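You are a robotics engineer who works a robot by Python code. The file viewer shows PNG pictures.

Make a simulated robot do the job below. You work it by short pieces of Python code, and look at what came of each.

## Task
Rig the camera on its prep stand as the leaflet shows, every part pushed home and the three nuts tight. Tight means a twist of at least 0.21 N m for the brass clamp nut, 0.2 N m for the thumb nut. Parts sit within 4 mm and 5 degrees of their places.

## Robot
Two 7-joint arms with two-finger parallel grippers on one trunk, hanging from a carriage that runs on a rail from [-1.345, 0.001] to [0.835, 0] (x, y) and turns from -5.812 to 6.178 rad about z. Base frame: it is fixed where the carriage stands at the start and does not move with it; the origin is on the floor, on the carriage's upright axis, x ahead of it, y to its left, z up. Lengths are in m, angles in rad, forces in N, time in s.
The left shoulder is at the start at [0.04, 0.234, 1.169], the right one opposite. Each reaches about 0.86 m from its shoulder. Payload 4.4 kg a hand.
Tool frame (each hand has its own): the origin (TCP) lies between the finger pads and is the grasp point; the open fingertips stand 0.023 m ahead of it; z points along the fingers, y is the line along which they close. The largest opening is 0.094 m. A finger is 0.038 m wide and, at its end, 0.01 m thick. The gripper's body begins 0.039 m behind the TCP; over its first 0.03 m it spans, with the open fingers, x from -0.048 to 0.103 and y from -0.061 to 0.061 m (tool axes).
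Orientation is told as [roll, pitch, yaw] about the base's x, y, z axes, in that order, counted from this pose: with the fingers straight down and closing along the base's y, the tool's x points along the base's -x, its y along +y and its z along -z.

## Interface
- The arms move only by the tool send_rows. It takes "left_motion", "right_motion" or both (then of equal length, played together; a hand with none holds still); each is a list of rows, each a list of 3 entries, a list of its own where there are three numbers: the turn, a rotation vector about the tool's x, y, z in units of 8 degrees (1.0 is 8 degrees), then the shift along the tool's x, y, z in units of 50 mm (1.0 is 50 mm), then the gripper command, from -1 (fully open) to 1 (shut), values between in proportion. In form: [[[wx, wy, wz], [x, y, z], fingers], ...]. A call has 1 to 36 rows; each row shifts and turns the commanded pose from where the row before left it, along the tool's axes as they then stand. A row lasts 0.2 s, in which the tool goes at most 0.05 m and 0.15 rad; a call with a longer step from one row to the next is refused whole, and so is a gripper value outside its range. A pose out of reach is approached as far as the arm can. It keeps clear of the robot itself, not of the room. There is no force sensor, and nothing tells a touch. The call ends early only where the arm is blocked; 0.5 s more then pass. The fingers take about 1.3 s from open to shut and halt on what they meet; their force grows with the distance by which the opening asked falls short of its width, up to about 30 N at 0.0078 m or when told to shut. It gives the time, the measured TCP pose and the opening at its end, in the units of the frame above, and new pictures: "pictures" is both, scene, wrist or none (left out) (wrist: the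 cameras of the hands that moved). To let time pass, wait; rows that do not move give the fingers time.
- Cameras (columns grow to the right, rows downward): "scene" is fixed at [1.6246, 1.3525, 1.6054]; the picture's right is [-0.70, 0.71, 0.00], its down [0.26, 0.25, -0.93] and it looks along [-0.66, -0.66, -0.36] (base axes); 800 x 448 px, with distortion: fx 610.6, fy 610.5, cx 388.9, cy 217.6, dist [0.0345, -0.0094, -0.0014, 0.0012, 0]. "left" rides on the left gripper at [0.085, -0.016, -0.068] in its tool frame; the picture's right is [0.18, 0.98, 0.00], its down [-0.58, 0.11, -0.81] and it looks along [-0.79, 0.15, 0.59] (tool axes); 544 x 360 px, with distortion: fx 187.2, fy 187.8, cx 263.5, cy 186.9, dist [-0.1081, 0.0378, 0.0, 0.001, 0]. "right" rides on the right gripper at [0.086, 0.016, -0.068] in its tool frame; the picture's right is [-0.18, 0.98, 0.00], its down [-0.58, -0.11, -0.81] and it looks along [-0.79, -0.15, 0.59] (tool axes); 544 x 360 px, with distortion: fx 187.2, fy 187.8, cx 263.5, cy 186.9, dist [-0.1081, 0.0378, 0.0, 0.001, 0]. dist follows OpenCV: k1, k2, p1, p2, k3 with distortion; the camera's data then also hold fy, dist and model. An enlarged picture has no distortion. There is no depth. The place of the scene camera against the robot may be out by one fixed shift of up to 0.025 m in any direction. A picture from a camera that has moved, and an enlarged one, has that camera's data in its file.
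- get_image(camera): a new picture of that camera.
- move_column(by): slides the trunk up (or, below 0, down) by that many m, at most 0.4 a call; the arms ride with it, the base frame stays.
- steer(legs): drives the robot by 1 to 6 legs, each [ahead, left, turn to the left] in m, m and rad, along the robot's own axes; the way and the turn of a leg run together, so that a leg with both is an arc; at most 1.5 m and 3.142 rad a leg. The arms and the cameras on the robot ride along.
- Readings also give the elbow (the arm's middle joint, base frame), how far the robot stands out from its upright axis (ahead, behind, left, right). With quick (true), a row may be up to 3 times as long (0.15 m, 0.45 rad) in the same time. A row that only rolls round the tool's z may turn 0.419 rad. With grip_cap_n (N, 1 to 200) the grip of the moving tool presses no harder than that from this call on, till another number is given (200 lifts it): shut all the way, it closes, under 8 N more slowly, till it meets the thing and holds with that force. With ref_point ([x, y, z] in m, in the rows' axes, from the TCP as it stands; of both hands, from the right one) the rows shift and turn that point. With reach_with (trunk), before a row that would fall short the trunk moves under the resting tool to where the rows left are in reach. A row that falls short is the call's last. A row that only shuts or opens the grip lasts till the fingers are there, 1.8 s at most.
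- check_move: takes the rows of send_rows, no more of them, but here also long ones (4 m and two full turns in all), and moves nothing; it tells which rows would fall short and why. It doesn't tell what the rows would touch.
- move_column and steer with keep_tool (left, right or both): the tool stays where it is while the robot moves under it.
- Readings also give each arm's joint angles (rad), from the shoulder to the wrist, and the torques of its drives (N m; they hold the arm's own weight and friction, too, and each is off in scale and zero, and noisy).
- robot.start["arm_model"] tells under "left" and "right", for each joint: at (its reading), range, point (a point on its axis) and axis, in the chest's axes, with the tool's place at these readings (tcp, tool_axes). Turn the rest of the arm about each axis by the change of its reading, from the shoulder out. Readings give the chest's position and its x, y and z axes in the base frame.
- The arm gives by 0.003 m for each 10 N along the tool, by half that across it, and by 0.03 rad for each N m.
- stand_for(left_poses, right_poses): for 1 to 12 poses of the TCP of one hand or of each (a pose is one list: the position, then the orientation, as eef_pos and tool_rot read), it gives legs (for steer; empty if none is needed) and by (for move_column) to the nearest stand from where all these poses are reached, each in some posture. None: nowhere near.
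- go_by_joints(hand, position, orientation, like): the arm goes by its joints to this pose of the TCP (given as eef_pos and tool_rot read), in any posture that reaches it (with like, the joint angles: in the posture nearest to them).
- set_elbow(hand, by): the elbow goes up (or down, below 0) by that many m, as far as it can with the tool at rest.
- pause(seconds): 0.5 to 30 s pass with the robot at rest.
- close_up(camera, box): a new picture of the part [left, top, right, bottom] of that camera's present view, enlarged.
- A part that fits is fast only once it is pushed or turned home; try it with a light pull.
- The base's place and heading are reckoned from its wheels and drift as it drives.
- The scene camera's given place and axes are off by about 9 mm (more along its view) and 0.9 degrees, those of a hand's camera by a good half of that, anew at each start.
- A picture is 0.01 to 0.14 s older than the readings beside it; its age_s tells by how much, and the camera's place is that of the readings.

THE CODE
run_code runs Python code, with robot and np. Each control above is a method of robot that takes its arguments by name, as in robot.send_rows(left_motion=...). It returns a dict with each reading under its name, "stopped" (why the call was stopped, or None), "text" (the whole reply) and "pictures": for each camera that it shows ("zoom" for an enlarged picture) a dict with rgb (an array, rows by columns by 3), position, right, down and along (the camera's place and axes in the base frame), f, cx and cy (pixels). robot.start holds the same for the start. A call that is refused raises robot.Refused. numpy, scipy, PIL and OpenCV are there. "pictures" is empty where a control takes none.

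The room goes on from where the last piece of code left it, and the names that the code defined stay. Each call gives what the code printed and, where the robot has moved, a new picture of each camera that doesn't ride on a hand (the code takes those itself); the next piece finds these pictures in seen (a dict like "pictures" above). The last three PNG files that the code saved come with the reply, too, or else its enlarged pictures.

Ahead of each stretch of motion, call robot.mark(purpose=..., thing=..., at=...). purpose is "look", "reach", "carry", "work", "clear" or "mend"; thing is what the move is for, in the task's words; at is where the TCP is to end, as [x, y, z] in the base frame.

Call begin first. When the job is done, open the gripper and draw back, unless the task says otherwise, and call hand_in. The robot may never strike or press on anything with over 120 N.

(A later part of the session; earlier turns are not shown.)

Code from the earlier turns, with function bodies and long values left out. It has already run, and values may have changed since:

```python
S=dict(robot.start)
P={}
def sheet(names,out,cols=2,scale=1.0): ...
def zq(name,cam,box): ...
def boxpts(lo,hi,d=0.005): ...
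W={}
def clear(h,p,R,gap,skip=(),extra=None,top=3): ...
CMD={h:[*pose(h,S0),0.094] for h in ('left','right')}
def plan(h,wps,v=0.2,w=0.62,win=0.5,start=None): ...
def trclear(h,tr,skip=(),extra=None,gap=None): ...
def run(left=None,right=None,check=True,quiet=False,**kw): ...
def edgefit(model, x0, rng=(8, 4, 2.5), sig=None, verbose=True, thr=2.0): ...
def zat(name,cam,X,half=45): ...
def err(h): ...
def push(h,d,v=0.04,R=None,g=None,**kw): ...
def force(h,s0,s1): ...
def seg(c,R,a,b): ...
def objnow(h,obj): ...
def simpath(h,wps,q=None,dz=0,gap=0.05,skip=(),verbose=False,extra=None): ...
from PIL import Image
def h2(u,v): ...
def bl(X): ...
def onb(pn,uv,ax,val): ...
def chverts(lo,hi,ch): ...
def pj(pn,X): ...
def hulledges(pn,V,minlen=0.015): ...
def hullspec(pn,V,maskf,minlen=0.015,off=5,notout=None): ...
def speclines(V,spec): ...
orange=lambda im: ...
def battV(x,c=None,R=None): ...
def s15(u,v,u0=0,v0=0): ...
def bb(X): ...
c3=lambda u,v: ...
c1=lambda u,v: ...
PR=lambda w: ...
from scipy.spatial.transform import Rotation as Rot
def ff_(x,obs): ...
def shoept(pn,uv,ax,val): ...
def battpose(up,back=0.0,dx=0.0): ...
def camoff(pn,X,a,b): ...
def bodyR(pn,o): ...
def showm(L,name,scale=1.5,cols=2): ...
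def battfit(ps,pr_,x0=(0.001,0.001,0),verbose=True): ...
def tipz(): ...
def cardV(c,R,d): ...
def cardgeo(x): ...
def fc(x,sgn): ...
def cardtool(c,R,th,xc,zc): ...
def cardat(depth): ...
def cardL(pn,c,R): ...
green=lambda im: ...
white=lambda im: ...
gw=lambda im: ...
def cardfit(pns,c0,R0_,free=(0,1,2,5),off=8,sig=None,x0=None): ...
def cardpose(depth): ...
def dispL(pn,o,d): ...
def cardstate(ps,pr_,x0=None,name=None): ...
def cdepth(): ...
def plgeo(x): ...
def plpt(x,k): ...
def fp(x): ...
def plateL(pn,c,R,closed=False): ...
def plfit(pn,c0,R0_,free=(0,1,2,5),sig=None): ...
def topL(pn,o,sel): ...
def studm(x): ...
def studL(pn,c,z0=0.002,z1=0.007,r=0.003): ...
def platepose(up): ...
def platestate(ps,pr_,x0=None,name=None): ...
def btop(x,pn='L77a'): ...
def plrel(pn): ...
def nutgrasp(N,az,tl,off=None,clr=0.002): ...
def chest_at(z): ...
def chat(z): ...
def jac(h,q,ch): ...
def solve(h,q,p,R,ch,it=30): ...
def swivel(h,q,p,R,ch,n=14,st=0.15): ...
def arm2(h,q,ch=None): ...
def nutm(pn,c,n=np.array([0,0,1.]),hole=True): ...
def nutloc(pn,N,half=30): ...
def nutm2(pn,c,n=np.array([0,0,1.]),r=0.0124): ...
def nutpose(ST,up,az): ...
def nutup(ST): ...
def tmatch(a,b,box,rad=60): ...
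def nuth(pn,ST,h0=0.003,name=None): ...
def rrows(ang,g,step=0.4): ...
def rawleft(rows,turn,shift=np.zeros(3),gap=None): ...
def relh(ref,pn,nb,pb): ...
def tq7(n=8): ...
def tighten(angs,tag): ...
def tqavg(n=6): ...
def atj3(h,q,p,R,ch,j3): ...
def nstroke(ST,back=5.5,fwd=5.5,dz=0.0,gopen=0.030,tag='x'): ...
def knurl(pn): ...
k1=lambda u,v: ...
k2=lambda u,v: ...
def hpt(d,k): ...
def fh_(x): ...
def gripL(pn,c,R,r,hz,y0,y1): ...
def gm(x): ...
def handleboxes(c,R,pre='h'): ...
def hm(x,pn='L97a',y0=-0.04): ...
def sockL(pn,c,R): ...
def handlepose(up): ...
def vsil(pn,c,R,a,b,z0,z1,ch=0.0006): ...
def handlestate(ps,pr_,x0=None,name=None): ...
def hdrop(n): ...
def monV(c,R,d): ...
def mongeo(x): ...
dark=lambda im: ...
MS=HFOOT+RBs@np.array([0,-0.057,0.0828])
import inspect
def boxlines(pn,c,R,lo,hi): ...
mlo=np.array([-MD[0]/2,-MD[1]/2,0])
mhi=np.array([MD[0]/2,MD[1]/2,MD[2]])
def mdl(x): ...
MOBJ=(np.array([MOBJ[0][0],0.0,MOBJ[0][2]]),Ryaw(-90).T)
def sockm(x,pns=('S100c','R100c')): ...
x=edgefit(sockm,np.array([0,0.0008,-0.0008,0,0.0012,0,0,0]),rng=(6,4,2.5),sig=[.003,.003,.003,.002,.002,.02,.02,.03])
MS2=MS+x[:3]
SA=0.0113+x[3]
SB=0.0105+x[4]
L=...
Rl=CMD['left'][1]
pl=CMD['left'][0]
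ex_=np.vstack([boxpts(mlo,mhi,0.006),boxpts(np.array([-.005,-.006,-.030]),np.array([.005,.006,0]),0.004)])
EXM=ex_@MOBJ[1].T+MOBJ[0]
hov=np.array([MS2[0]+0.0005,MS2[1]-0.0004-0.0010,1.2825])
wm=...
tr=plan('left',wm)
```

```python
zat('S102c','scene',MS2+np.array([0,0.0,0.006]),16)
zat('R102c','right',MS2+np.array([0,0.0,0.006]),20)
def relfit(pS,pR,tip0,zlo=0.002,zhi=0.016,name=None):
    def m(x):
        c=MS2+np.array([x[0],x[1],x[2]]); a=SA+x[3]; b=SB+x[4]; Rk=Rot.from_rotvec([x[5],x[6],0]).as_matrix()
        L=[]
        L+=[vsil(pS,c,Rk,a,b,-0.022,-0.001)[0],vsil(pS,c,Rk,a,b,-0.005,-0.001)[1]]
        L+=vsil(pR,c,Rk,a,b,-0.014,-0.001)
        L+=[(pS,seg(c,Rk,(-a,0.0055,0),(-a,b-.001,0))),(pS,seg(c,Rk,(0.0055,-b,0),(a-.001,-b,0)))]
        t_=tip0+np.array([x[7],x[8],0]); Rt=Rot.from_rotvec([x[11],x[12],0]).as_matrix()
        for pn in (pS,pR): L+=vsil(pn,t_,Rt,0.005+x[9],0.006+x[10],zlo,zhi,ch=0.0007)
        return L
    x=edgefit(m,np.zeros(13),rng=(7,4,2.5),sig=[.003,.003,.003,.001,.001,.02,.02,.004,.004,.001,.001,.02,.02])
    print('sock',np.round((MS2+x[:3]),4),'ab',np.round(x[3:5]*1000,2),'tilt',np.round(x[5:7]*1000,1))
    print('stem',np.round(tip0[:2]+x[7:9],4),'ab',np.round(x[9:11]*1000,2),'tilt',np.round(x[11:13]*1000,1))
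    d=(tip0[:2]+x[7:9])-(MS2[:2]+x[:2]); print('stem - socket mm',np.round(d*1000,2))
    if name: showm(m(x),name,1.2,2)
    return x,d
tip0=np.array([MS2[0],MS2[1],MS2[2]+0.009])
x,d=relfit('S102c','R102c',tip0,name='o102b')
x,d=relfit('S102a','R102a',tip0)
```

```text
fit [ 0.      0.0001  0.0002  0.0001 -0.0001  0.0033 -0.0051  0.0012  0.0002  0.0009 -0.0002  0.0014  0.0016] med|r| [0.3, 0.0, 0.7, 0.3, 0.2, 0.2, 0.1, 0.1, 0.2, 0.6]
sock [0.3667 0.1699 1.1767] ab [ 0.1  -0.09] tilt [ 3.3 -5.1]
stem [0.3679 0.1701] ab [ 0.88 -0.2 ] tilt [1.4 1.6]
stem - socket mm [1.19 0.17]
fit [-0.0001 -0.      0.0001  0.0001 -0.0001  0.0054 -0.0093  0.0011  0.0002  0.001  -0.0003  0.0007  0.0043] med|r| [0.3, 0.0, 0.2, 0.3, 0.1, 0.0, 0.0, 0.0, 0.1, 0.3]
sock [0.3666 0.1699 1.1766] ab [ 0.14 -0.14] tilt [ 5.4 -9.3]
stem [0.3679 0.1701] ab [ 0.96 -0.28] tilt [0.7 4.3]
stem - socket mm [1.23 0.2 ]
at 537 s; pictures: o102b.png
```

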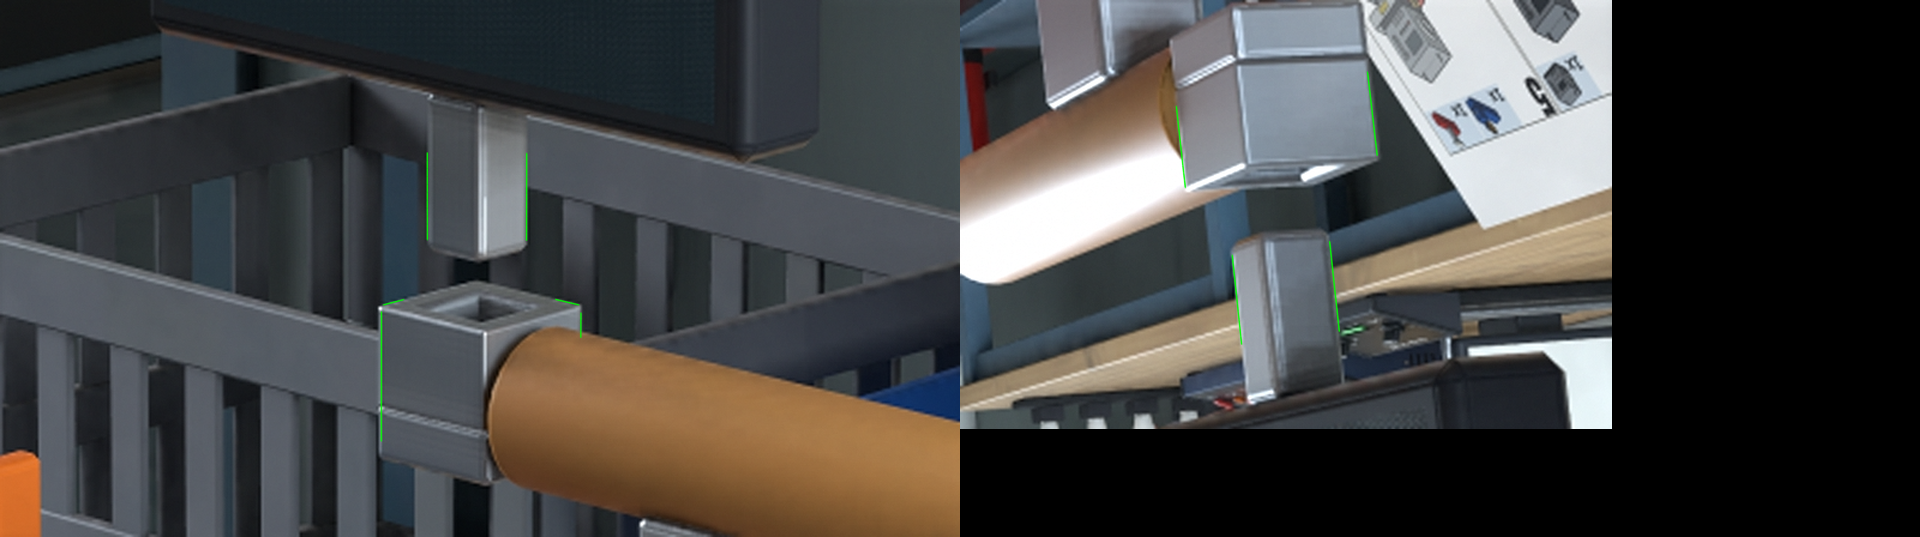

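```python
push('left',np.array([-0.0012,-0.0002,-0.0060]),0.02)
zat('S103a','scene',MS2+np.array([0,0.0,0.006]),16)
zat('R103a','right',MS2+np.array([0,0.0,0.006]),20)
x,d=relfit('S103a','R103a',MS2+np.array([0,0,0.003]),zlo=0.004,zhi=0.018,name='o103a')
```

```text
push [-1.2 -0.2 -6. ] lag change [-0.2  0.1 -0.6] pos [0.3662 0.1686 1.2745] gap 0.0199 tq [13.57, -0.22, 6.55, -1.99, -0.04, 0.03, 0.26]
fit [-0.      0.      0.0001  0.0001 -0.      0.0063 -0.0069  0.0001  0.0001 -0.0002  0.0007  0.0007  0.0021] med|r| [0.3, 0.0, 0.6, 0.3, 0.2, 0.2, 0.0, 0.1, 0.2, 0.2]
sock [0.3667 0.1699 1.1766] ab [ 0.07 -0.04] tilt [ 6.3 -6.9]
stem [0.3669 0.17  ] ab [-0.16  0.67] tilt [0.7 2.1]
stem - socket mm [0.18 0.1 ]
at 538 s; pictures: scene, o103a.png
```

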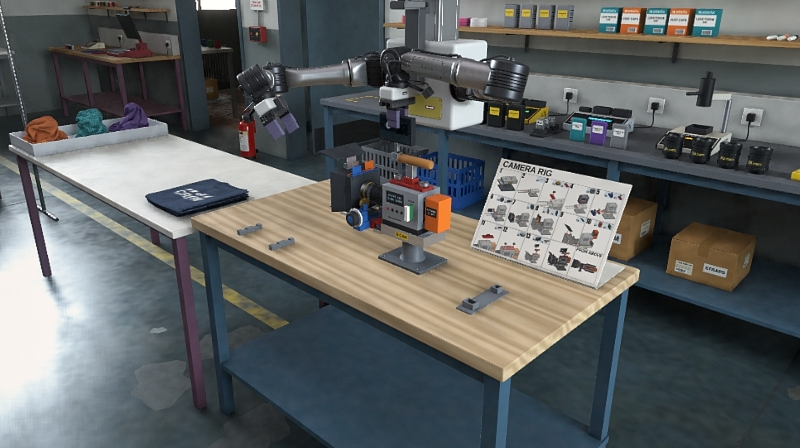

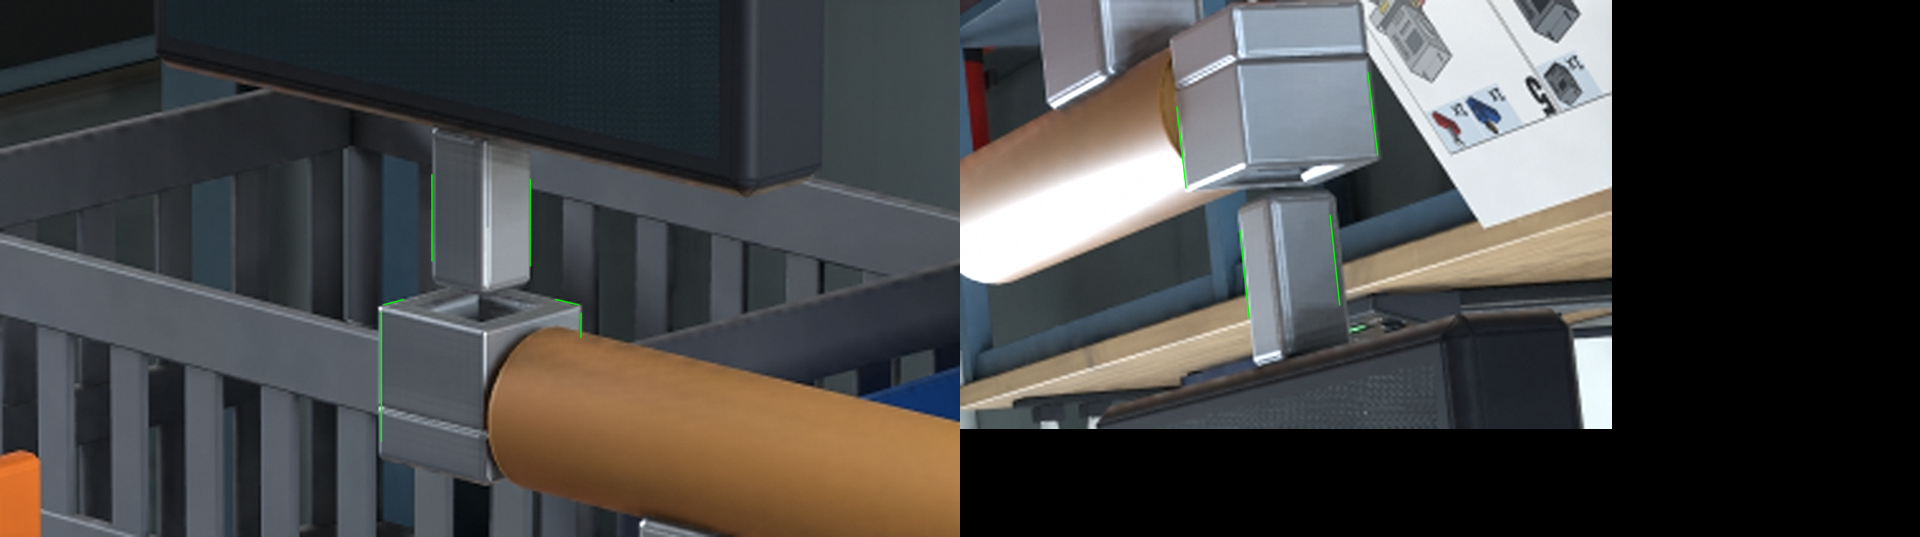

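```python
s0=dict(S)
push('left',np.array([0,0,-0.009]),0.015)
print(force('left',s0,S))
zat('S104a','scene',MS2+np.array([0,0.0,0.006]),16)
zat('R104a','right',MS2+np.array([0,0.0,0.006]),20)
sheet(['S104a','R104a'],'o104a',2,1.0)
```

```text
push [ 0.  0. -9.] lag change [-0.2  1.   0.5] pos [0.366  0.1696 1.266 ] gap 0.0199 tq [13.78, -0.55, 6.21, -1.59, 0.18, 0.09, 0.27]
[-1.2 -0.6 -0.3  0.   0.   0. ]
at 540 s; pictures: scene, o104a.png
```

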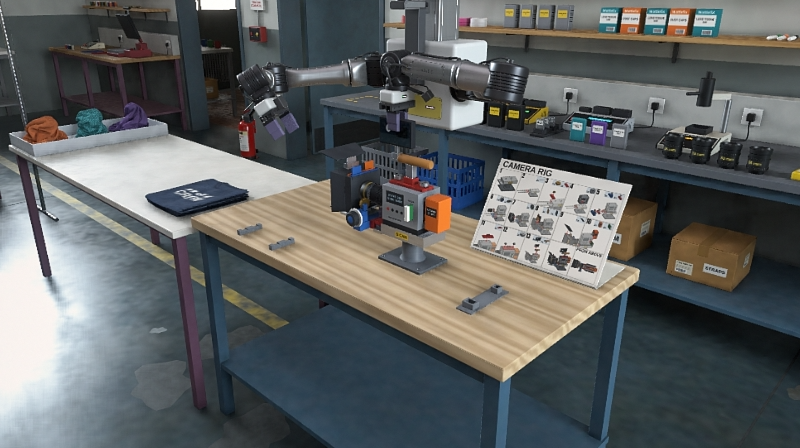

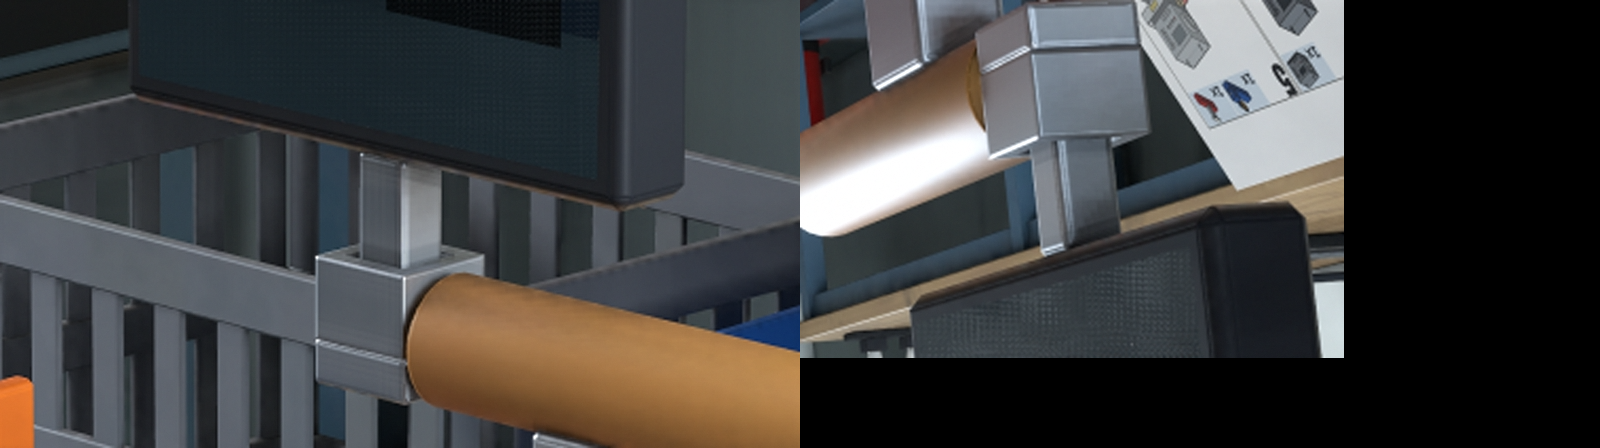

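```python
push('left',np.array([0,-0.0002,-0.0125]),0.015)
print(force('left',s0,S), err('left'))
zat('S105a','scene',MS2+np.array([0,0.0,0.006]),16)
zat('R105a','right',MS2+np.array([0,0.0,0.006]),20)
sheet(['S105a','R105a'],'o105a',2,1.0)
```

```text
push [  0.   -0.2 -12.5] lag change [0.8 0.1 1.9] pos [0.3669 0.1695 1.2555] gap 0.0199 tq [11.95, -1.43, 4.63, -1.22, -0.23, -0.09, 0.34]
[-0.4 -1.6 -6.5  0.3 -0.2  0. ] [0.8478 1.3803 0.4644]
at 541 s; pictures: scene, o105a.png
```

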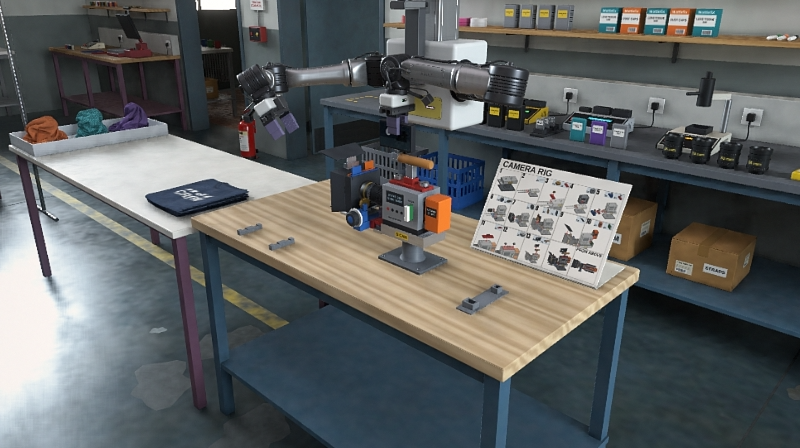

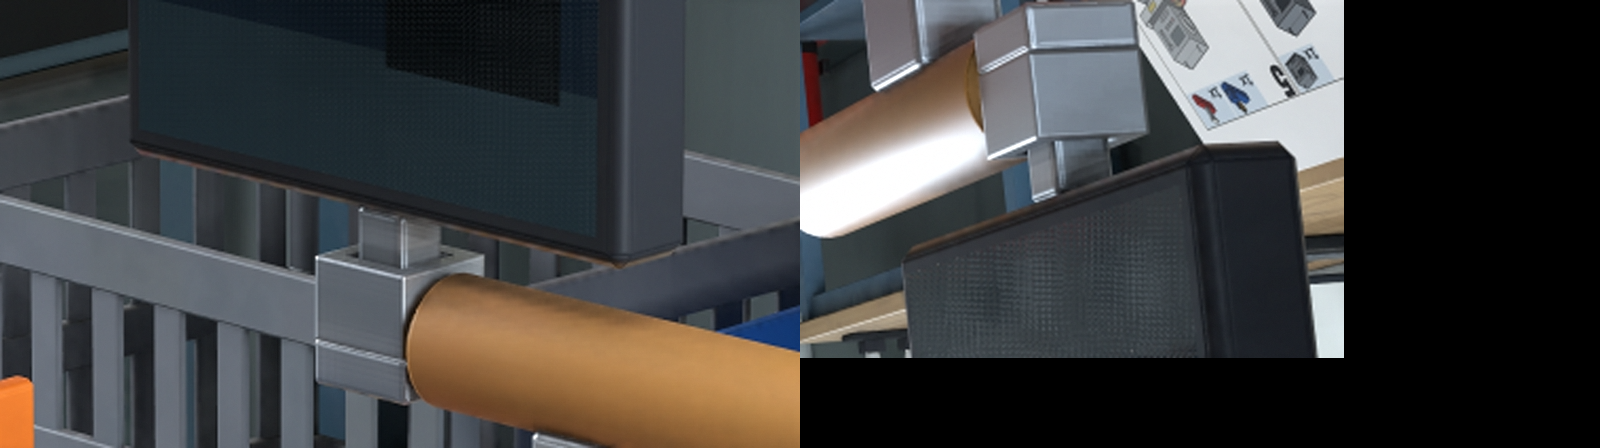

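```python
def crop(pn,box,sc):
    im=Image.fromarray(P[pn]['rgb']).crop(box); return im.resize((im.width*sc,im.height*sc),Image.BICUBIC)
ims=[crop('S102c',(300,60,500,420),3),crop('S103a',(300,60,500,420),3),crop('S105a',(300,60,500,420),3)]
o=Image.new('RGB',(1800,1080))
for k,i in enumerate(ims): o.paste(i,(600*k,0))
o.save('o105b.png')
for z in (0,-0.008,-0.016,-0.024,0.008,0.010):
    print(z,pj('S105a',np.array([MS2+np.array([SA,-SB,z]),MS2+np.array([SA,SB,z]),MS2+np.array([.006,-.006,z]),MS2+np.array([.006,.006,z])])).round(1).tolist())
```

```text
0 [[315.0, 255.2], [404.9, 276.8], [355.4, 255.5], [401.6, 266.6]]
-0.008 [[315.0, 296.4], [404.8, 318.4], [355.3, 296.7], [401.5, 308.0]]
-0.016 [[315.0, 337.5], [404.6, 359.8], [355.3, 337.8], [401.3, 349.2]]
-0.024 [[315.0, 378.4], [404.5, 401.0], [355.2, 378.8], [401.2, 390.3]]
0.008 [[315.0, 213.8], [405.0, 235.1], [355.4, 214.1], [401.7, 225.1]]
0.01 [[315.0, 203.5], [405.1, 224.7], [355.4, 203.8], [401.7, 214.7]]
at 541 s; pictures: o105b.png
```

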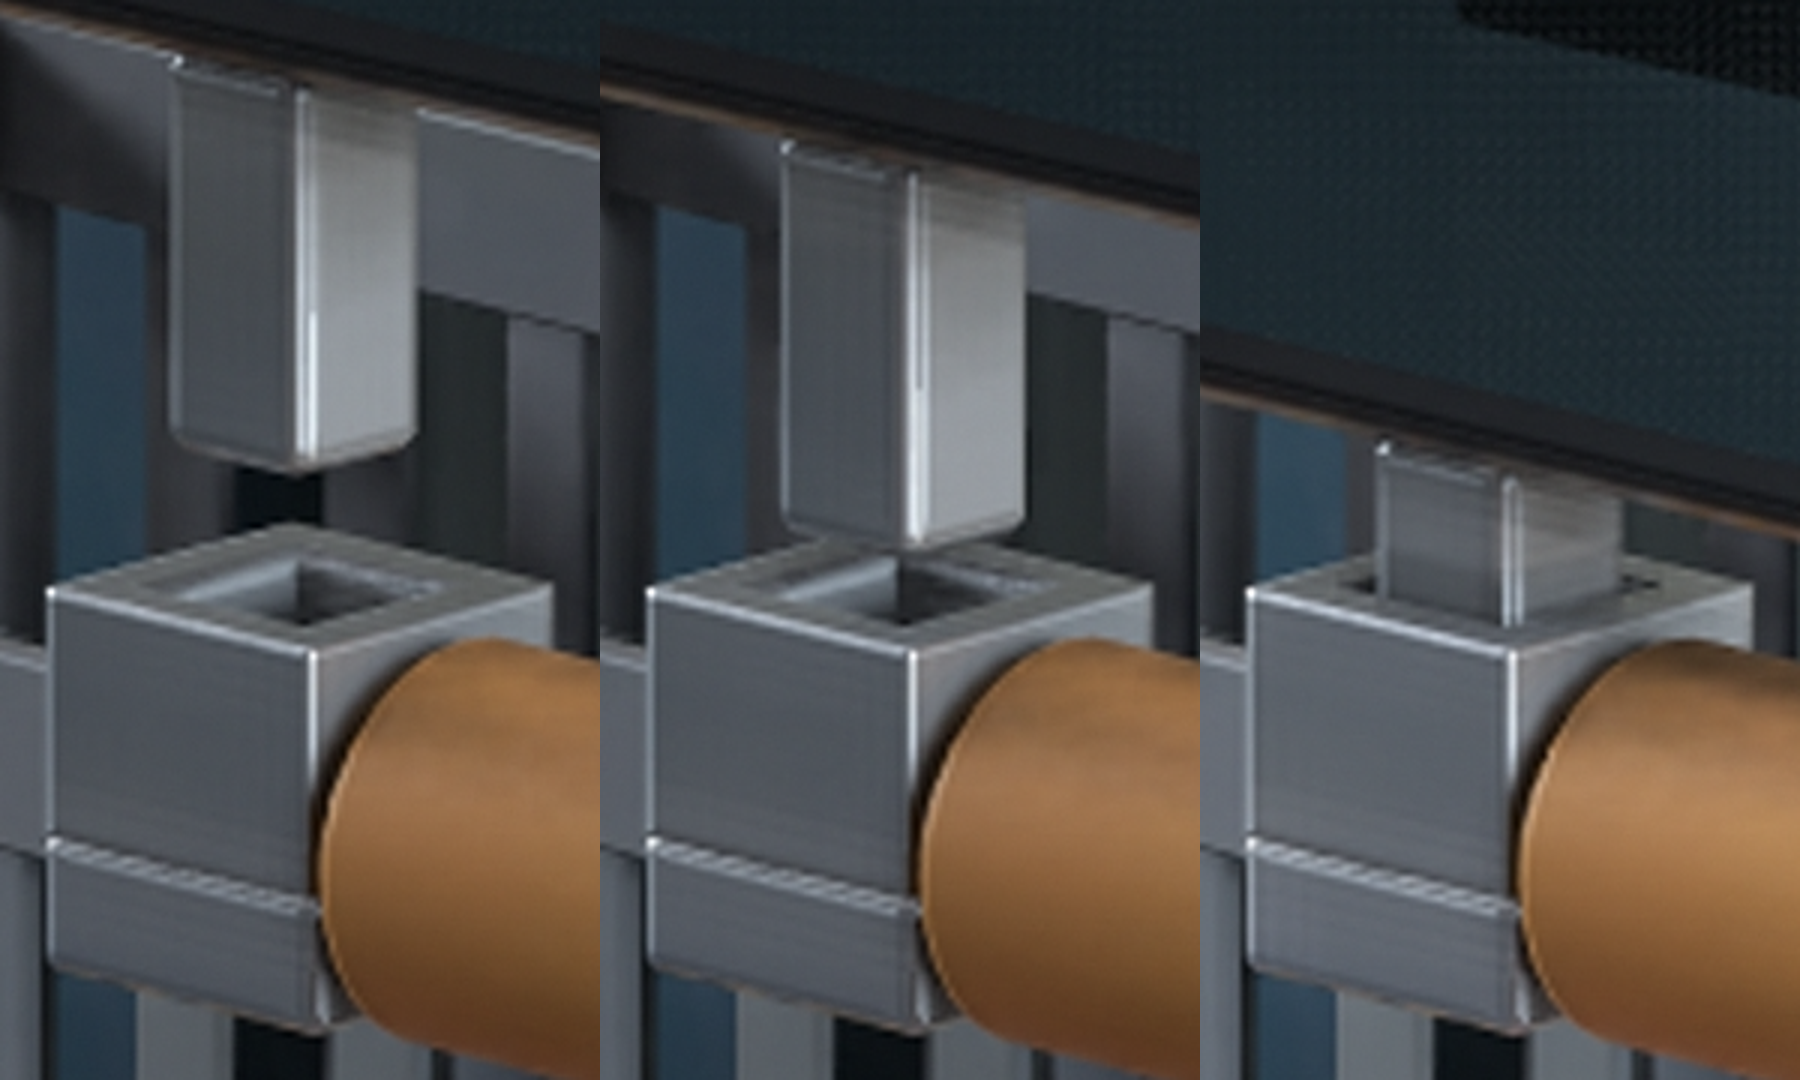

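```python
robot.mark(purpose='work',thing='monitor',at=[0.3669,0.1695,1.2555])
push('left',np.array([0.0002,0.0002,-0.0020]),0.01)
print(force('left',s0,S), err('left'))
zat('S106a','scene',MS2+np.array([0,0.0,0.006]),16)
zat('R106a','right',MS2+np.array([0,0.0,0.006]),20)
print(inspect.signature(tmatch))
print('mon',tmatch('S105a','S106a',(350,180,450,240),8),'sock',tmatch('S105a','S106a',(305,260,420,400),8))
print('mon',tmatch('R105a','R106a',(380,130,500,220),8),'sock',tmatch('R105a','R106a',(180,10,350,130),8))
print('sock vs free',tmatch('S102c','S106a',(305,270,420,400),8),tmatch('R102c','R106a',(180,10,350,125),8))
```

```text
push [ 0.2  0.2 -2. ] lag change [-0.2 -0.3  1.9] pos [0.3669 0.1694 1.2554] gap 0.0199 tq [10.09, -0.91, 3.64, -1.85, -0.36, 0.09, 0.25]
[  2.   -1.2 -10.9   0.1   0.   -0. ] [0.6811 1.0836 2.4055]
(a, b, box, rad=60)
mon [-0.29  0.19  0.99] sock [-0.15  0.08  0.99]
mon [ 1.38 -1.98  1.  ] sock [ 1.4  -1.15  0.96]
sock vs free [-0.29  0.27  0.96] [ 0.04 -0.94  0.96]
at 542 s; pictures: scene, 1920_zoom.png, 1922_zoom.png
```

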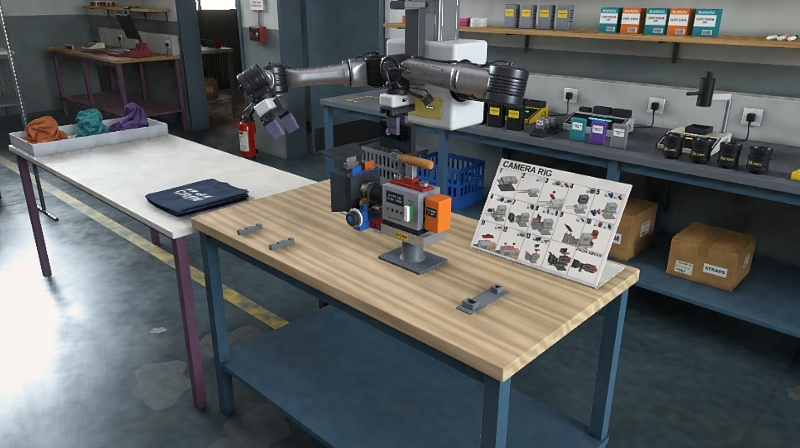

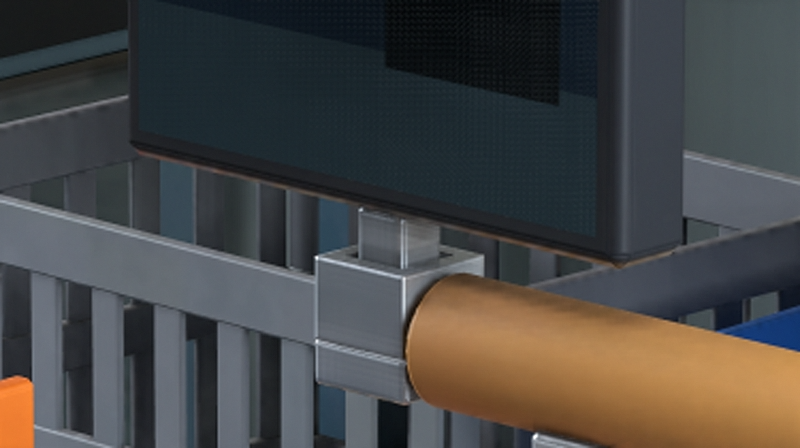

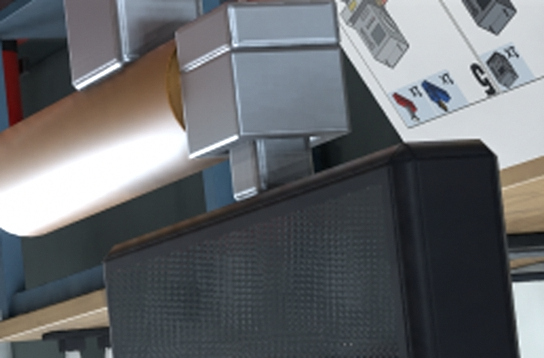

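```python
zq('S107a','scene',[520,236,584,276])
zq('S107b','scene',[560,245,616,281])
zq('S107c','scene',[310,100,490,280])
sheet(['S107a','S107b','S107c'],'o107a',2,1.2)
```

```text
at 542 s; pictures: o107a.png
```

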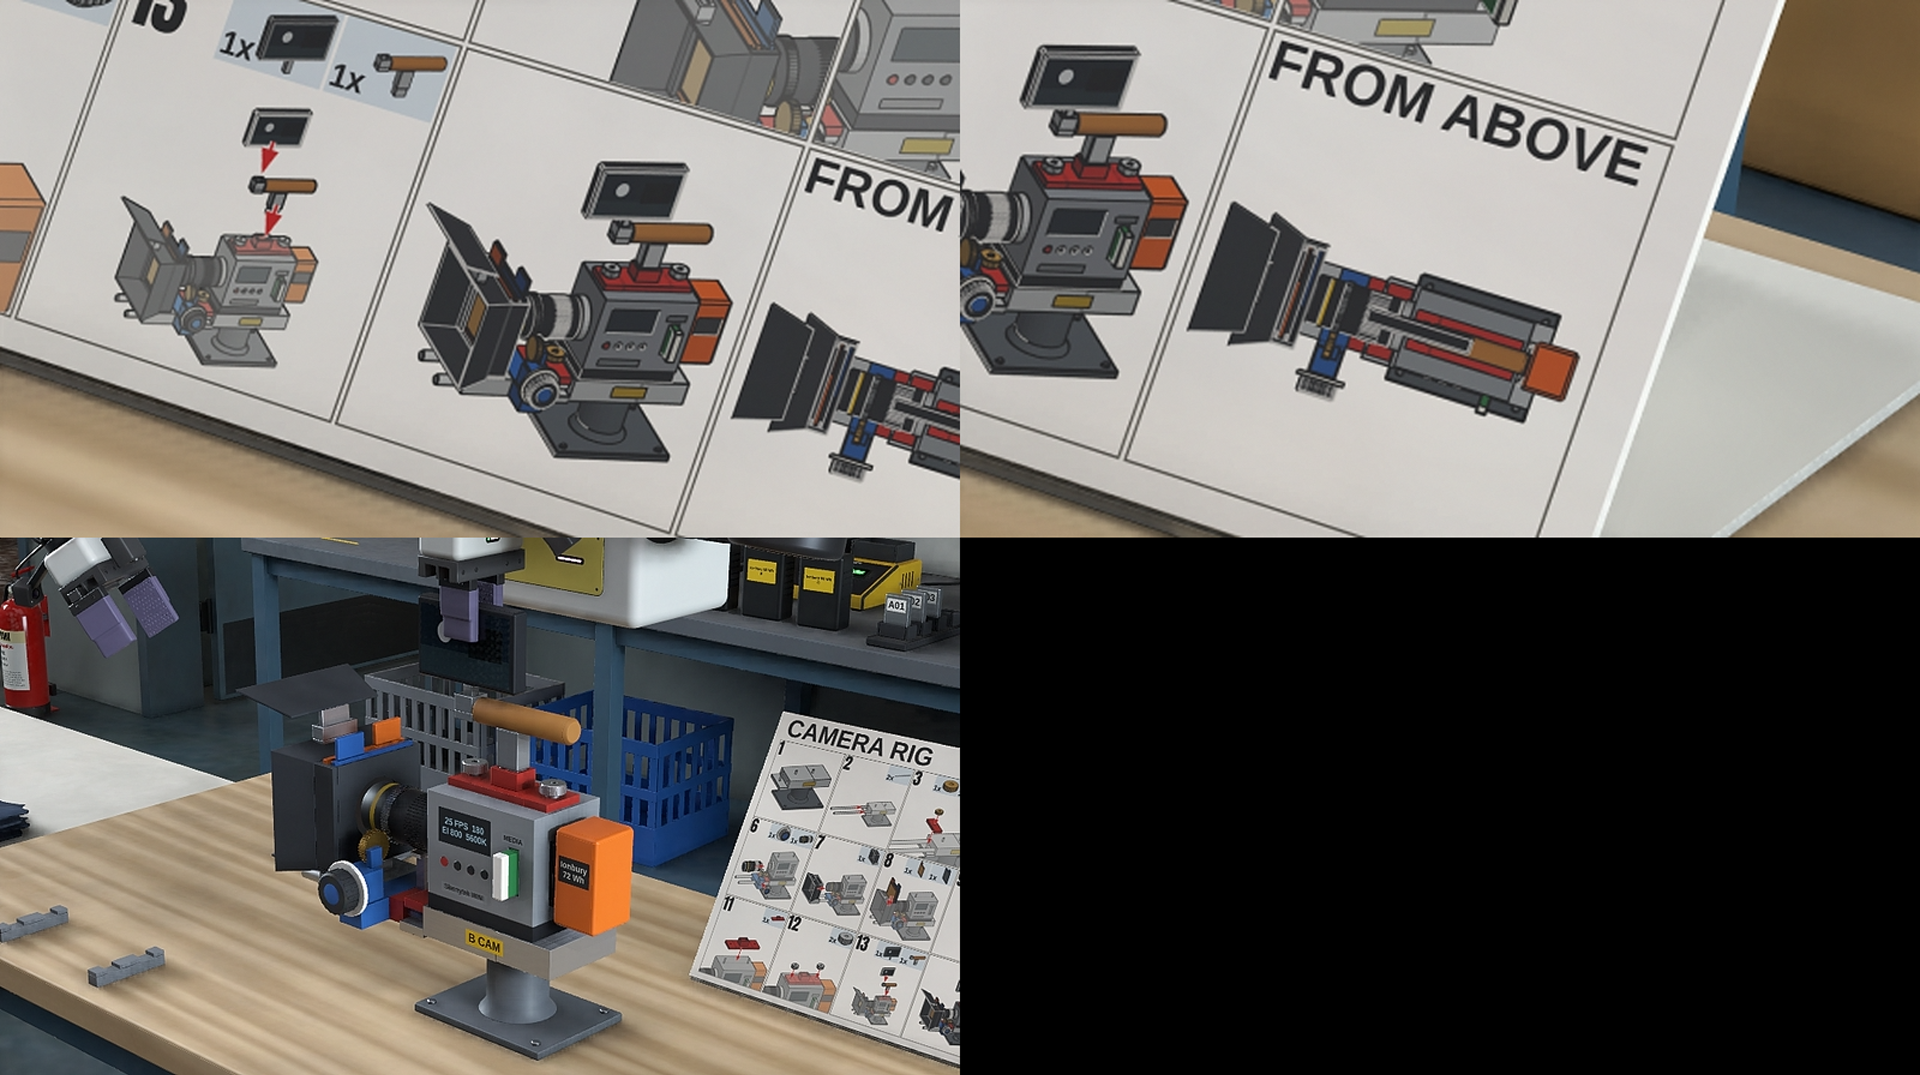

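```python
cMf,RMf=objnow('left',MOBJ)
W['mon']=(mlo-0.0003,mhi+0.0003,cMf,RMf)
pl,Rl,_=CMD['left']
pl2=pl+np.array([0.0002,0.0002,0.0033])
wr=[dict(p=pl2+np.array([0,0,0.03]),R=Rl,g=0.06,v=0.12),dict(p=pl2+np.array([0,0.005,0.075]),R=Rl,g=0.09),dict(p=np.array([0.40,0.38,1.33]),R=Rl,g=0.09)]
tr=plan('left',wr,start=(pl2,Rl,0.05))
print(len(tr),trclear('left',tr), simpath('left',[(a,b) for a,b,c in tr]))
for a,b,c in tr: print(np.round(a,3),round(c,3),clear('left',a,b,c,(),None,1))
```

```text
11 [(15.0, 'mon', 0, [-0.02, 0.026, -0.005]), (61.6, 'hgrip', 0, [0.019, -0.026, 0.023]), (89.0, 'hpost', 0, [0.019, -0.026, 0.023]), (127.5, 'psock', 0, [0.019, -0.026, 0.023])] (array([ 2.0299,  1.2894, -1.6555,  2.0649,  1.8573, -1.8217, -0.7643]), {'err': 0.0, 'lim': 0.19, 'j6': 1.62, 'arm': (0.104, 'mon'), 'trav': 2.4})
[0.366 0.168 1.261] 0.051 [(15.0, 'mon', [-0.02, 0.026, -0.005])]
[0.366 0.169 1.274] 0.057 [(17.9, 'mon', [-0.019, 0.028, 0.008])]
[0.367 0.171 1.299] 0.07 [(26.2, 'mon', [-0.019, 0.035, 0.023])]
[0.368 0.185 1.32 ] 0.082 [(42.5, 'mon', [-0.019, -0.041, 0.023])]
[0.372 0.211 1.33 ] 0.09 [(50.4, 'mon', [-0.019, -0.045, 0.023])]
[0.378 0.246 1.331] 0.09 [(47.8, 'mon', [-0.019, -0.045, 0.023])]
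[0.384 0.282 1.331] 0.09 [(52.9, 'mon', [-0.019, -0.045, 0.023])]
[0.39  0.318 1.33 ] 0.09 [(77.0, 'mon', [-0.019, -0.045, 0.023])]
[0.395 0.352 1.33 ] 0.09 [(105.9, 'mon', [-0.019, -0.045, 0.023])]
[0.399 0.373 1.33 ] 0.09 [(125.1, 'mon', [-0.019, -0.045, 0.023])]
[0.4  0.38 1.33] 0.09 [(132.2, 'mon', [-0.019, -0.045, 0.023])]
at 542 s; pictures: none, as the robot has not moved
```

```python
robot.mark(purpose='clear',thing='monitor',at=[0.40,0.38,1.33])
run(left=[(pl2,Rl,0.0)]+[(pl2,Rl,0.05)]*4+tr)
zat('S108a','scene',MS2+np.array([0,0.0,0.006]),16)
zat('R108a','right',MS2+np.array([0,0.0,0.006]),20)
zat('S108b','scene',MS2+np.array([0,0.02,0.02]),55)
zq('L108a','left',[0,0,544,360])
sheet(['S108a','R108a','S108b','L108a'],'o108a',2,1.0)
print('mon',tmatch('S106a','S108a',(350,180,450,240),12),'sock',tmatch('S106a','S108a',(305,260,420,400),8))
```

```text
t 546.2 rows 16
left p [0.3988 0.3803 1.3271] err mm [-1.2  0.3 -2.9] rot mrad [-4.   3.   2.8] gap 0.0895 
   q [1.81, 1.292, -1.41, 2.066, 1.827, -1.876, -0.749] tq [10.84, -3.44, 5.92, -1.42, -0.1, -0.17, 0.29] elb [0.1703, 0.5839, 1.3831]
mon [ 0.22 -0.57  0.98] sock [ 0.25 -0.23  0.98]
at 546 s; pictures: scene, o108a.png
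```

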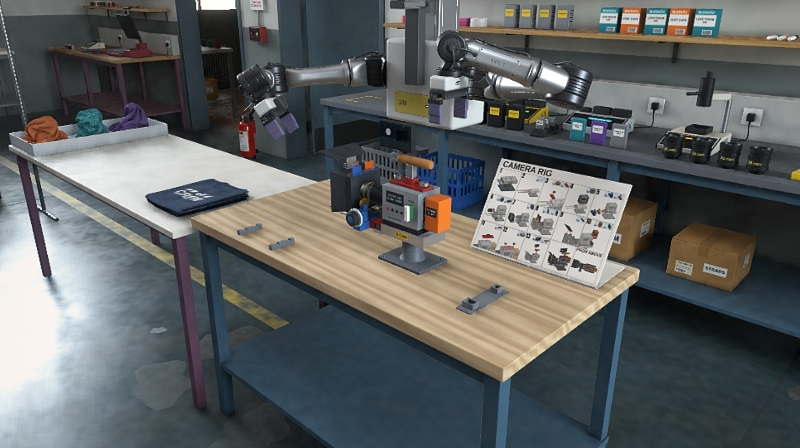

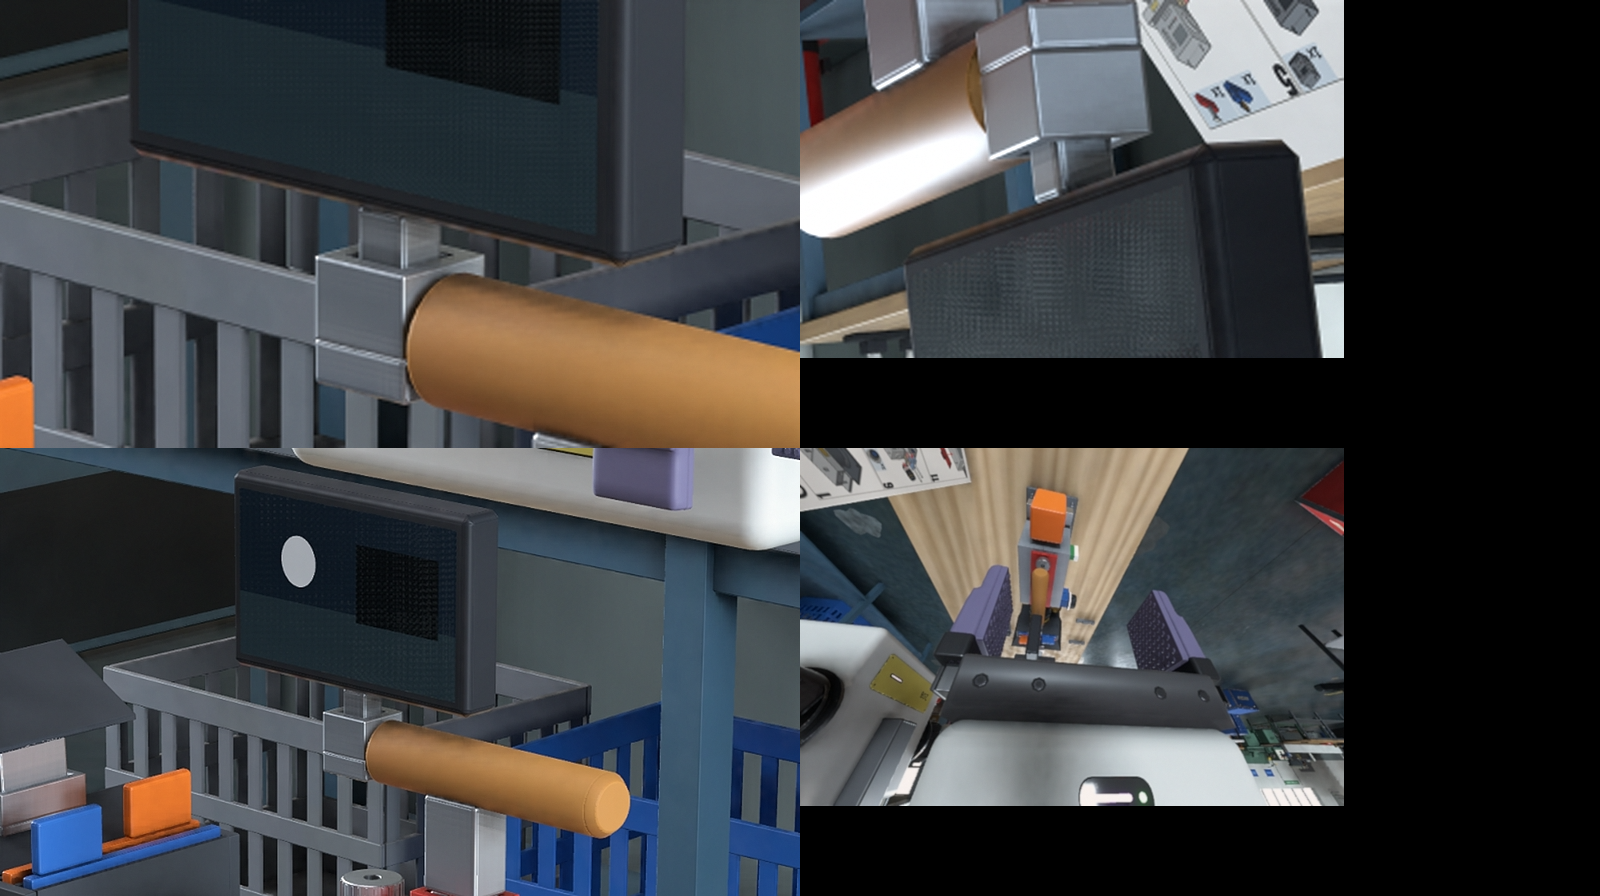

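```python
refs=['S63f','S63g','S63h','S69a','S75c','S97p','S31s','S80w']
for r_ in refs: zq(r_+'_end','scene',P[r_]['box']); print(r_,np.round(P[r_]['box'],1))
sheet(['S63f','S63f_end','S63g','S63g_end','S63h','S63h_end'],'o109a',2,1.0)
sheet(['S69a','S69a_end','S75c','S75c_end','S97p','S97p_end'],'o109b',2,1.0)
sheet(['S31s','S31s_end','S80w','S80w_end'],'o109c',2,1.0)
```

```text
S63f [331.4 147.6 371.4 170. ]
S63g [304.  130.8 388.  177.9]
S63h [337.5 153.4 365.5 169.1]
S69a [395.4 191.6 475.4 236.4]
S75c [382.6 198.3 434.6 227.4]
S97p [383.  161.7 439.  193.1]
S31s [332.6 207.4 372.6 229.8]
S80w [369.3  79.1 519.3 163.1]
at 546 s; pictures: o109a.png, o109b.png, o109c.png
```

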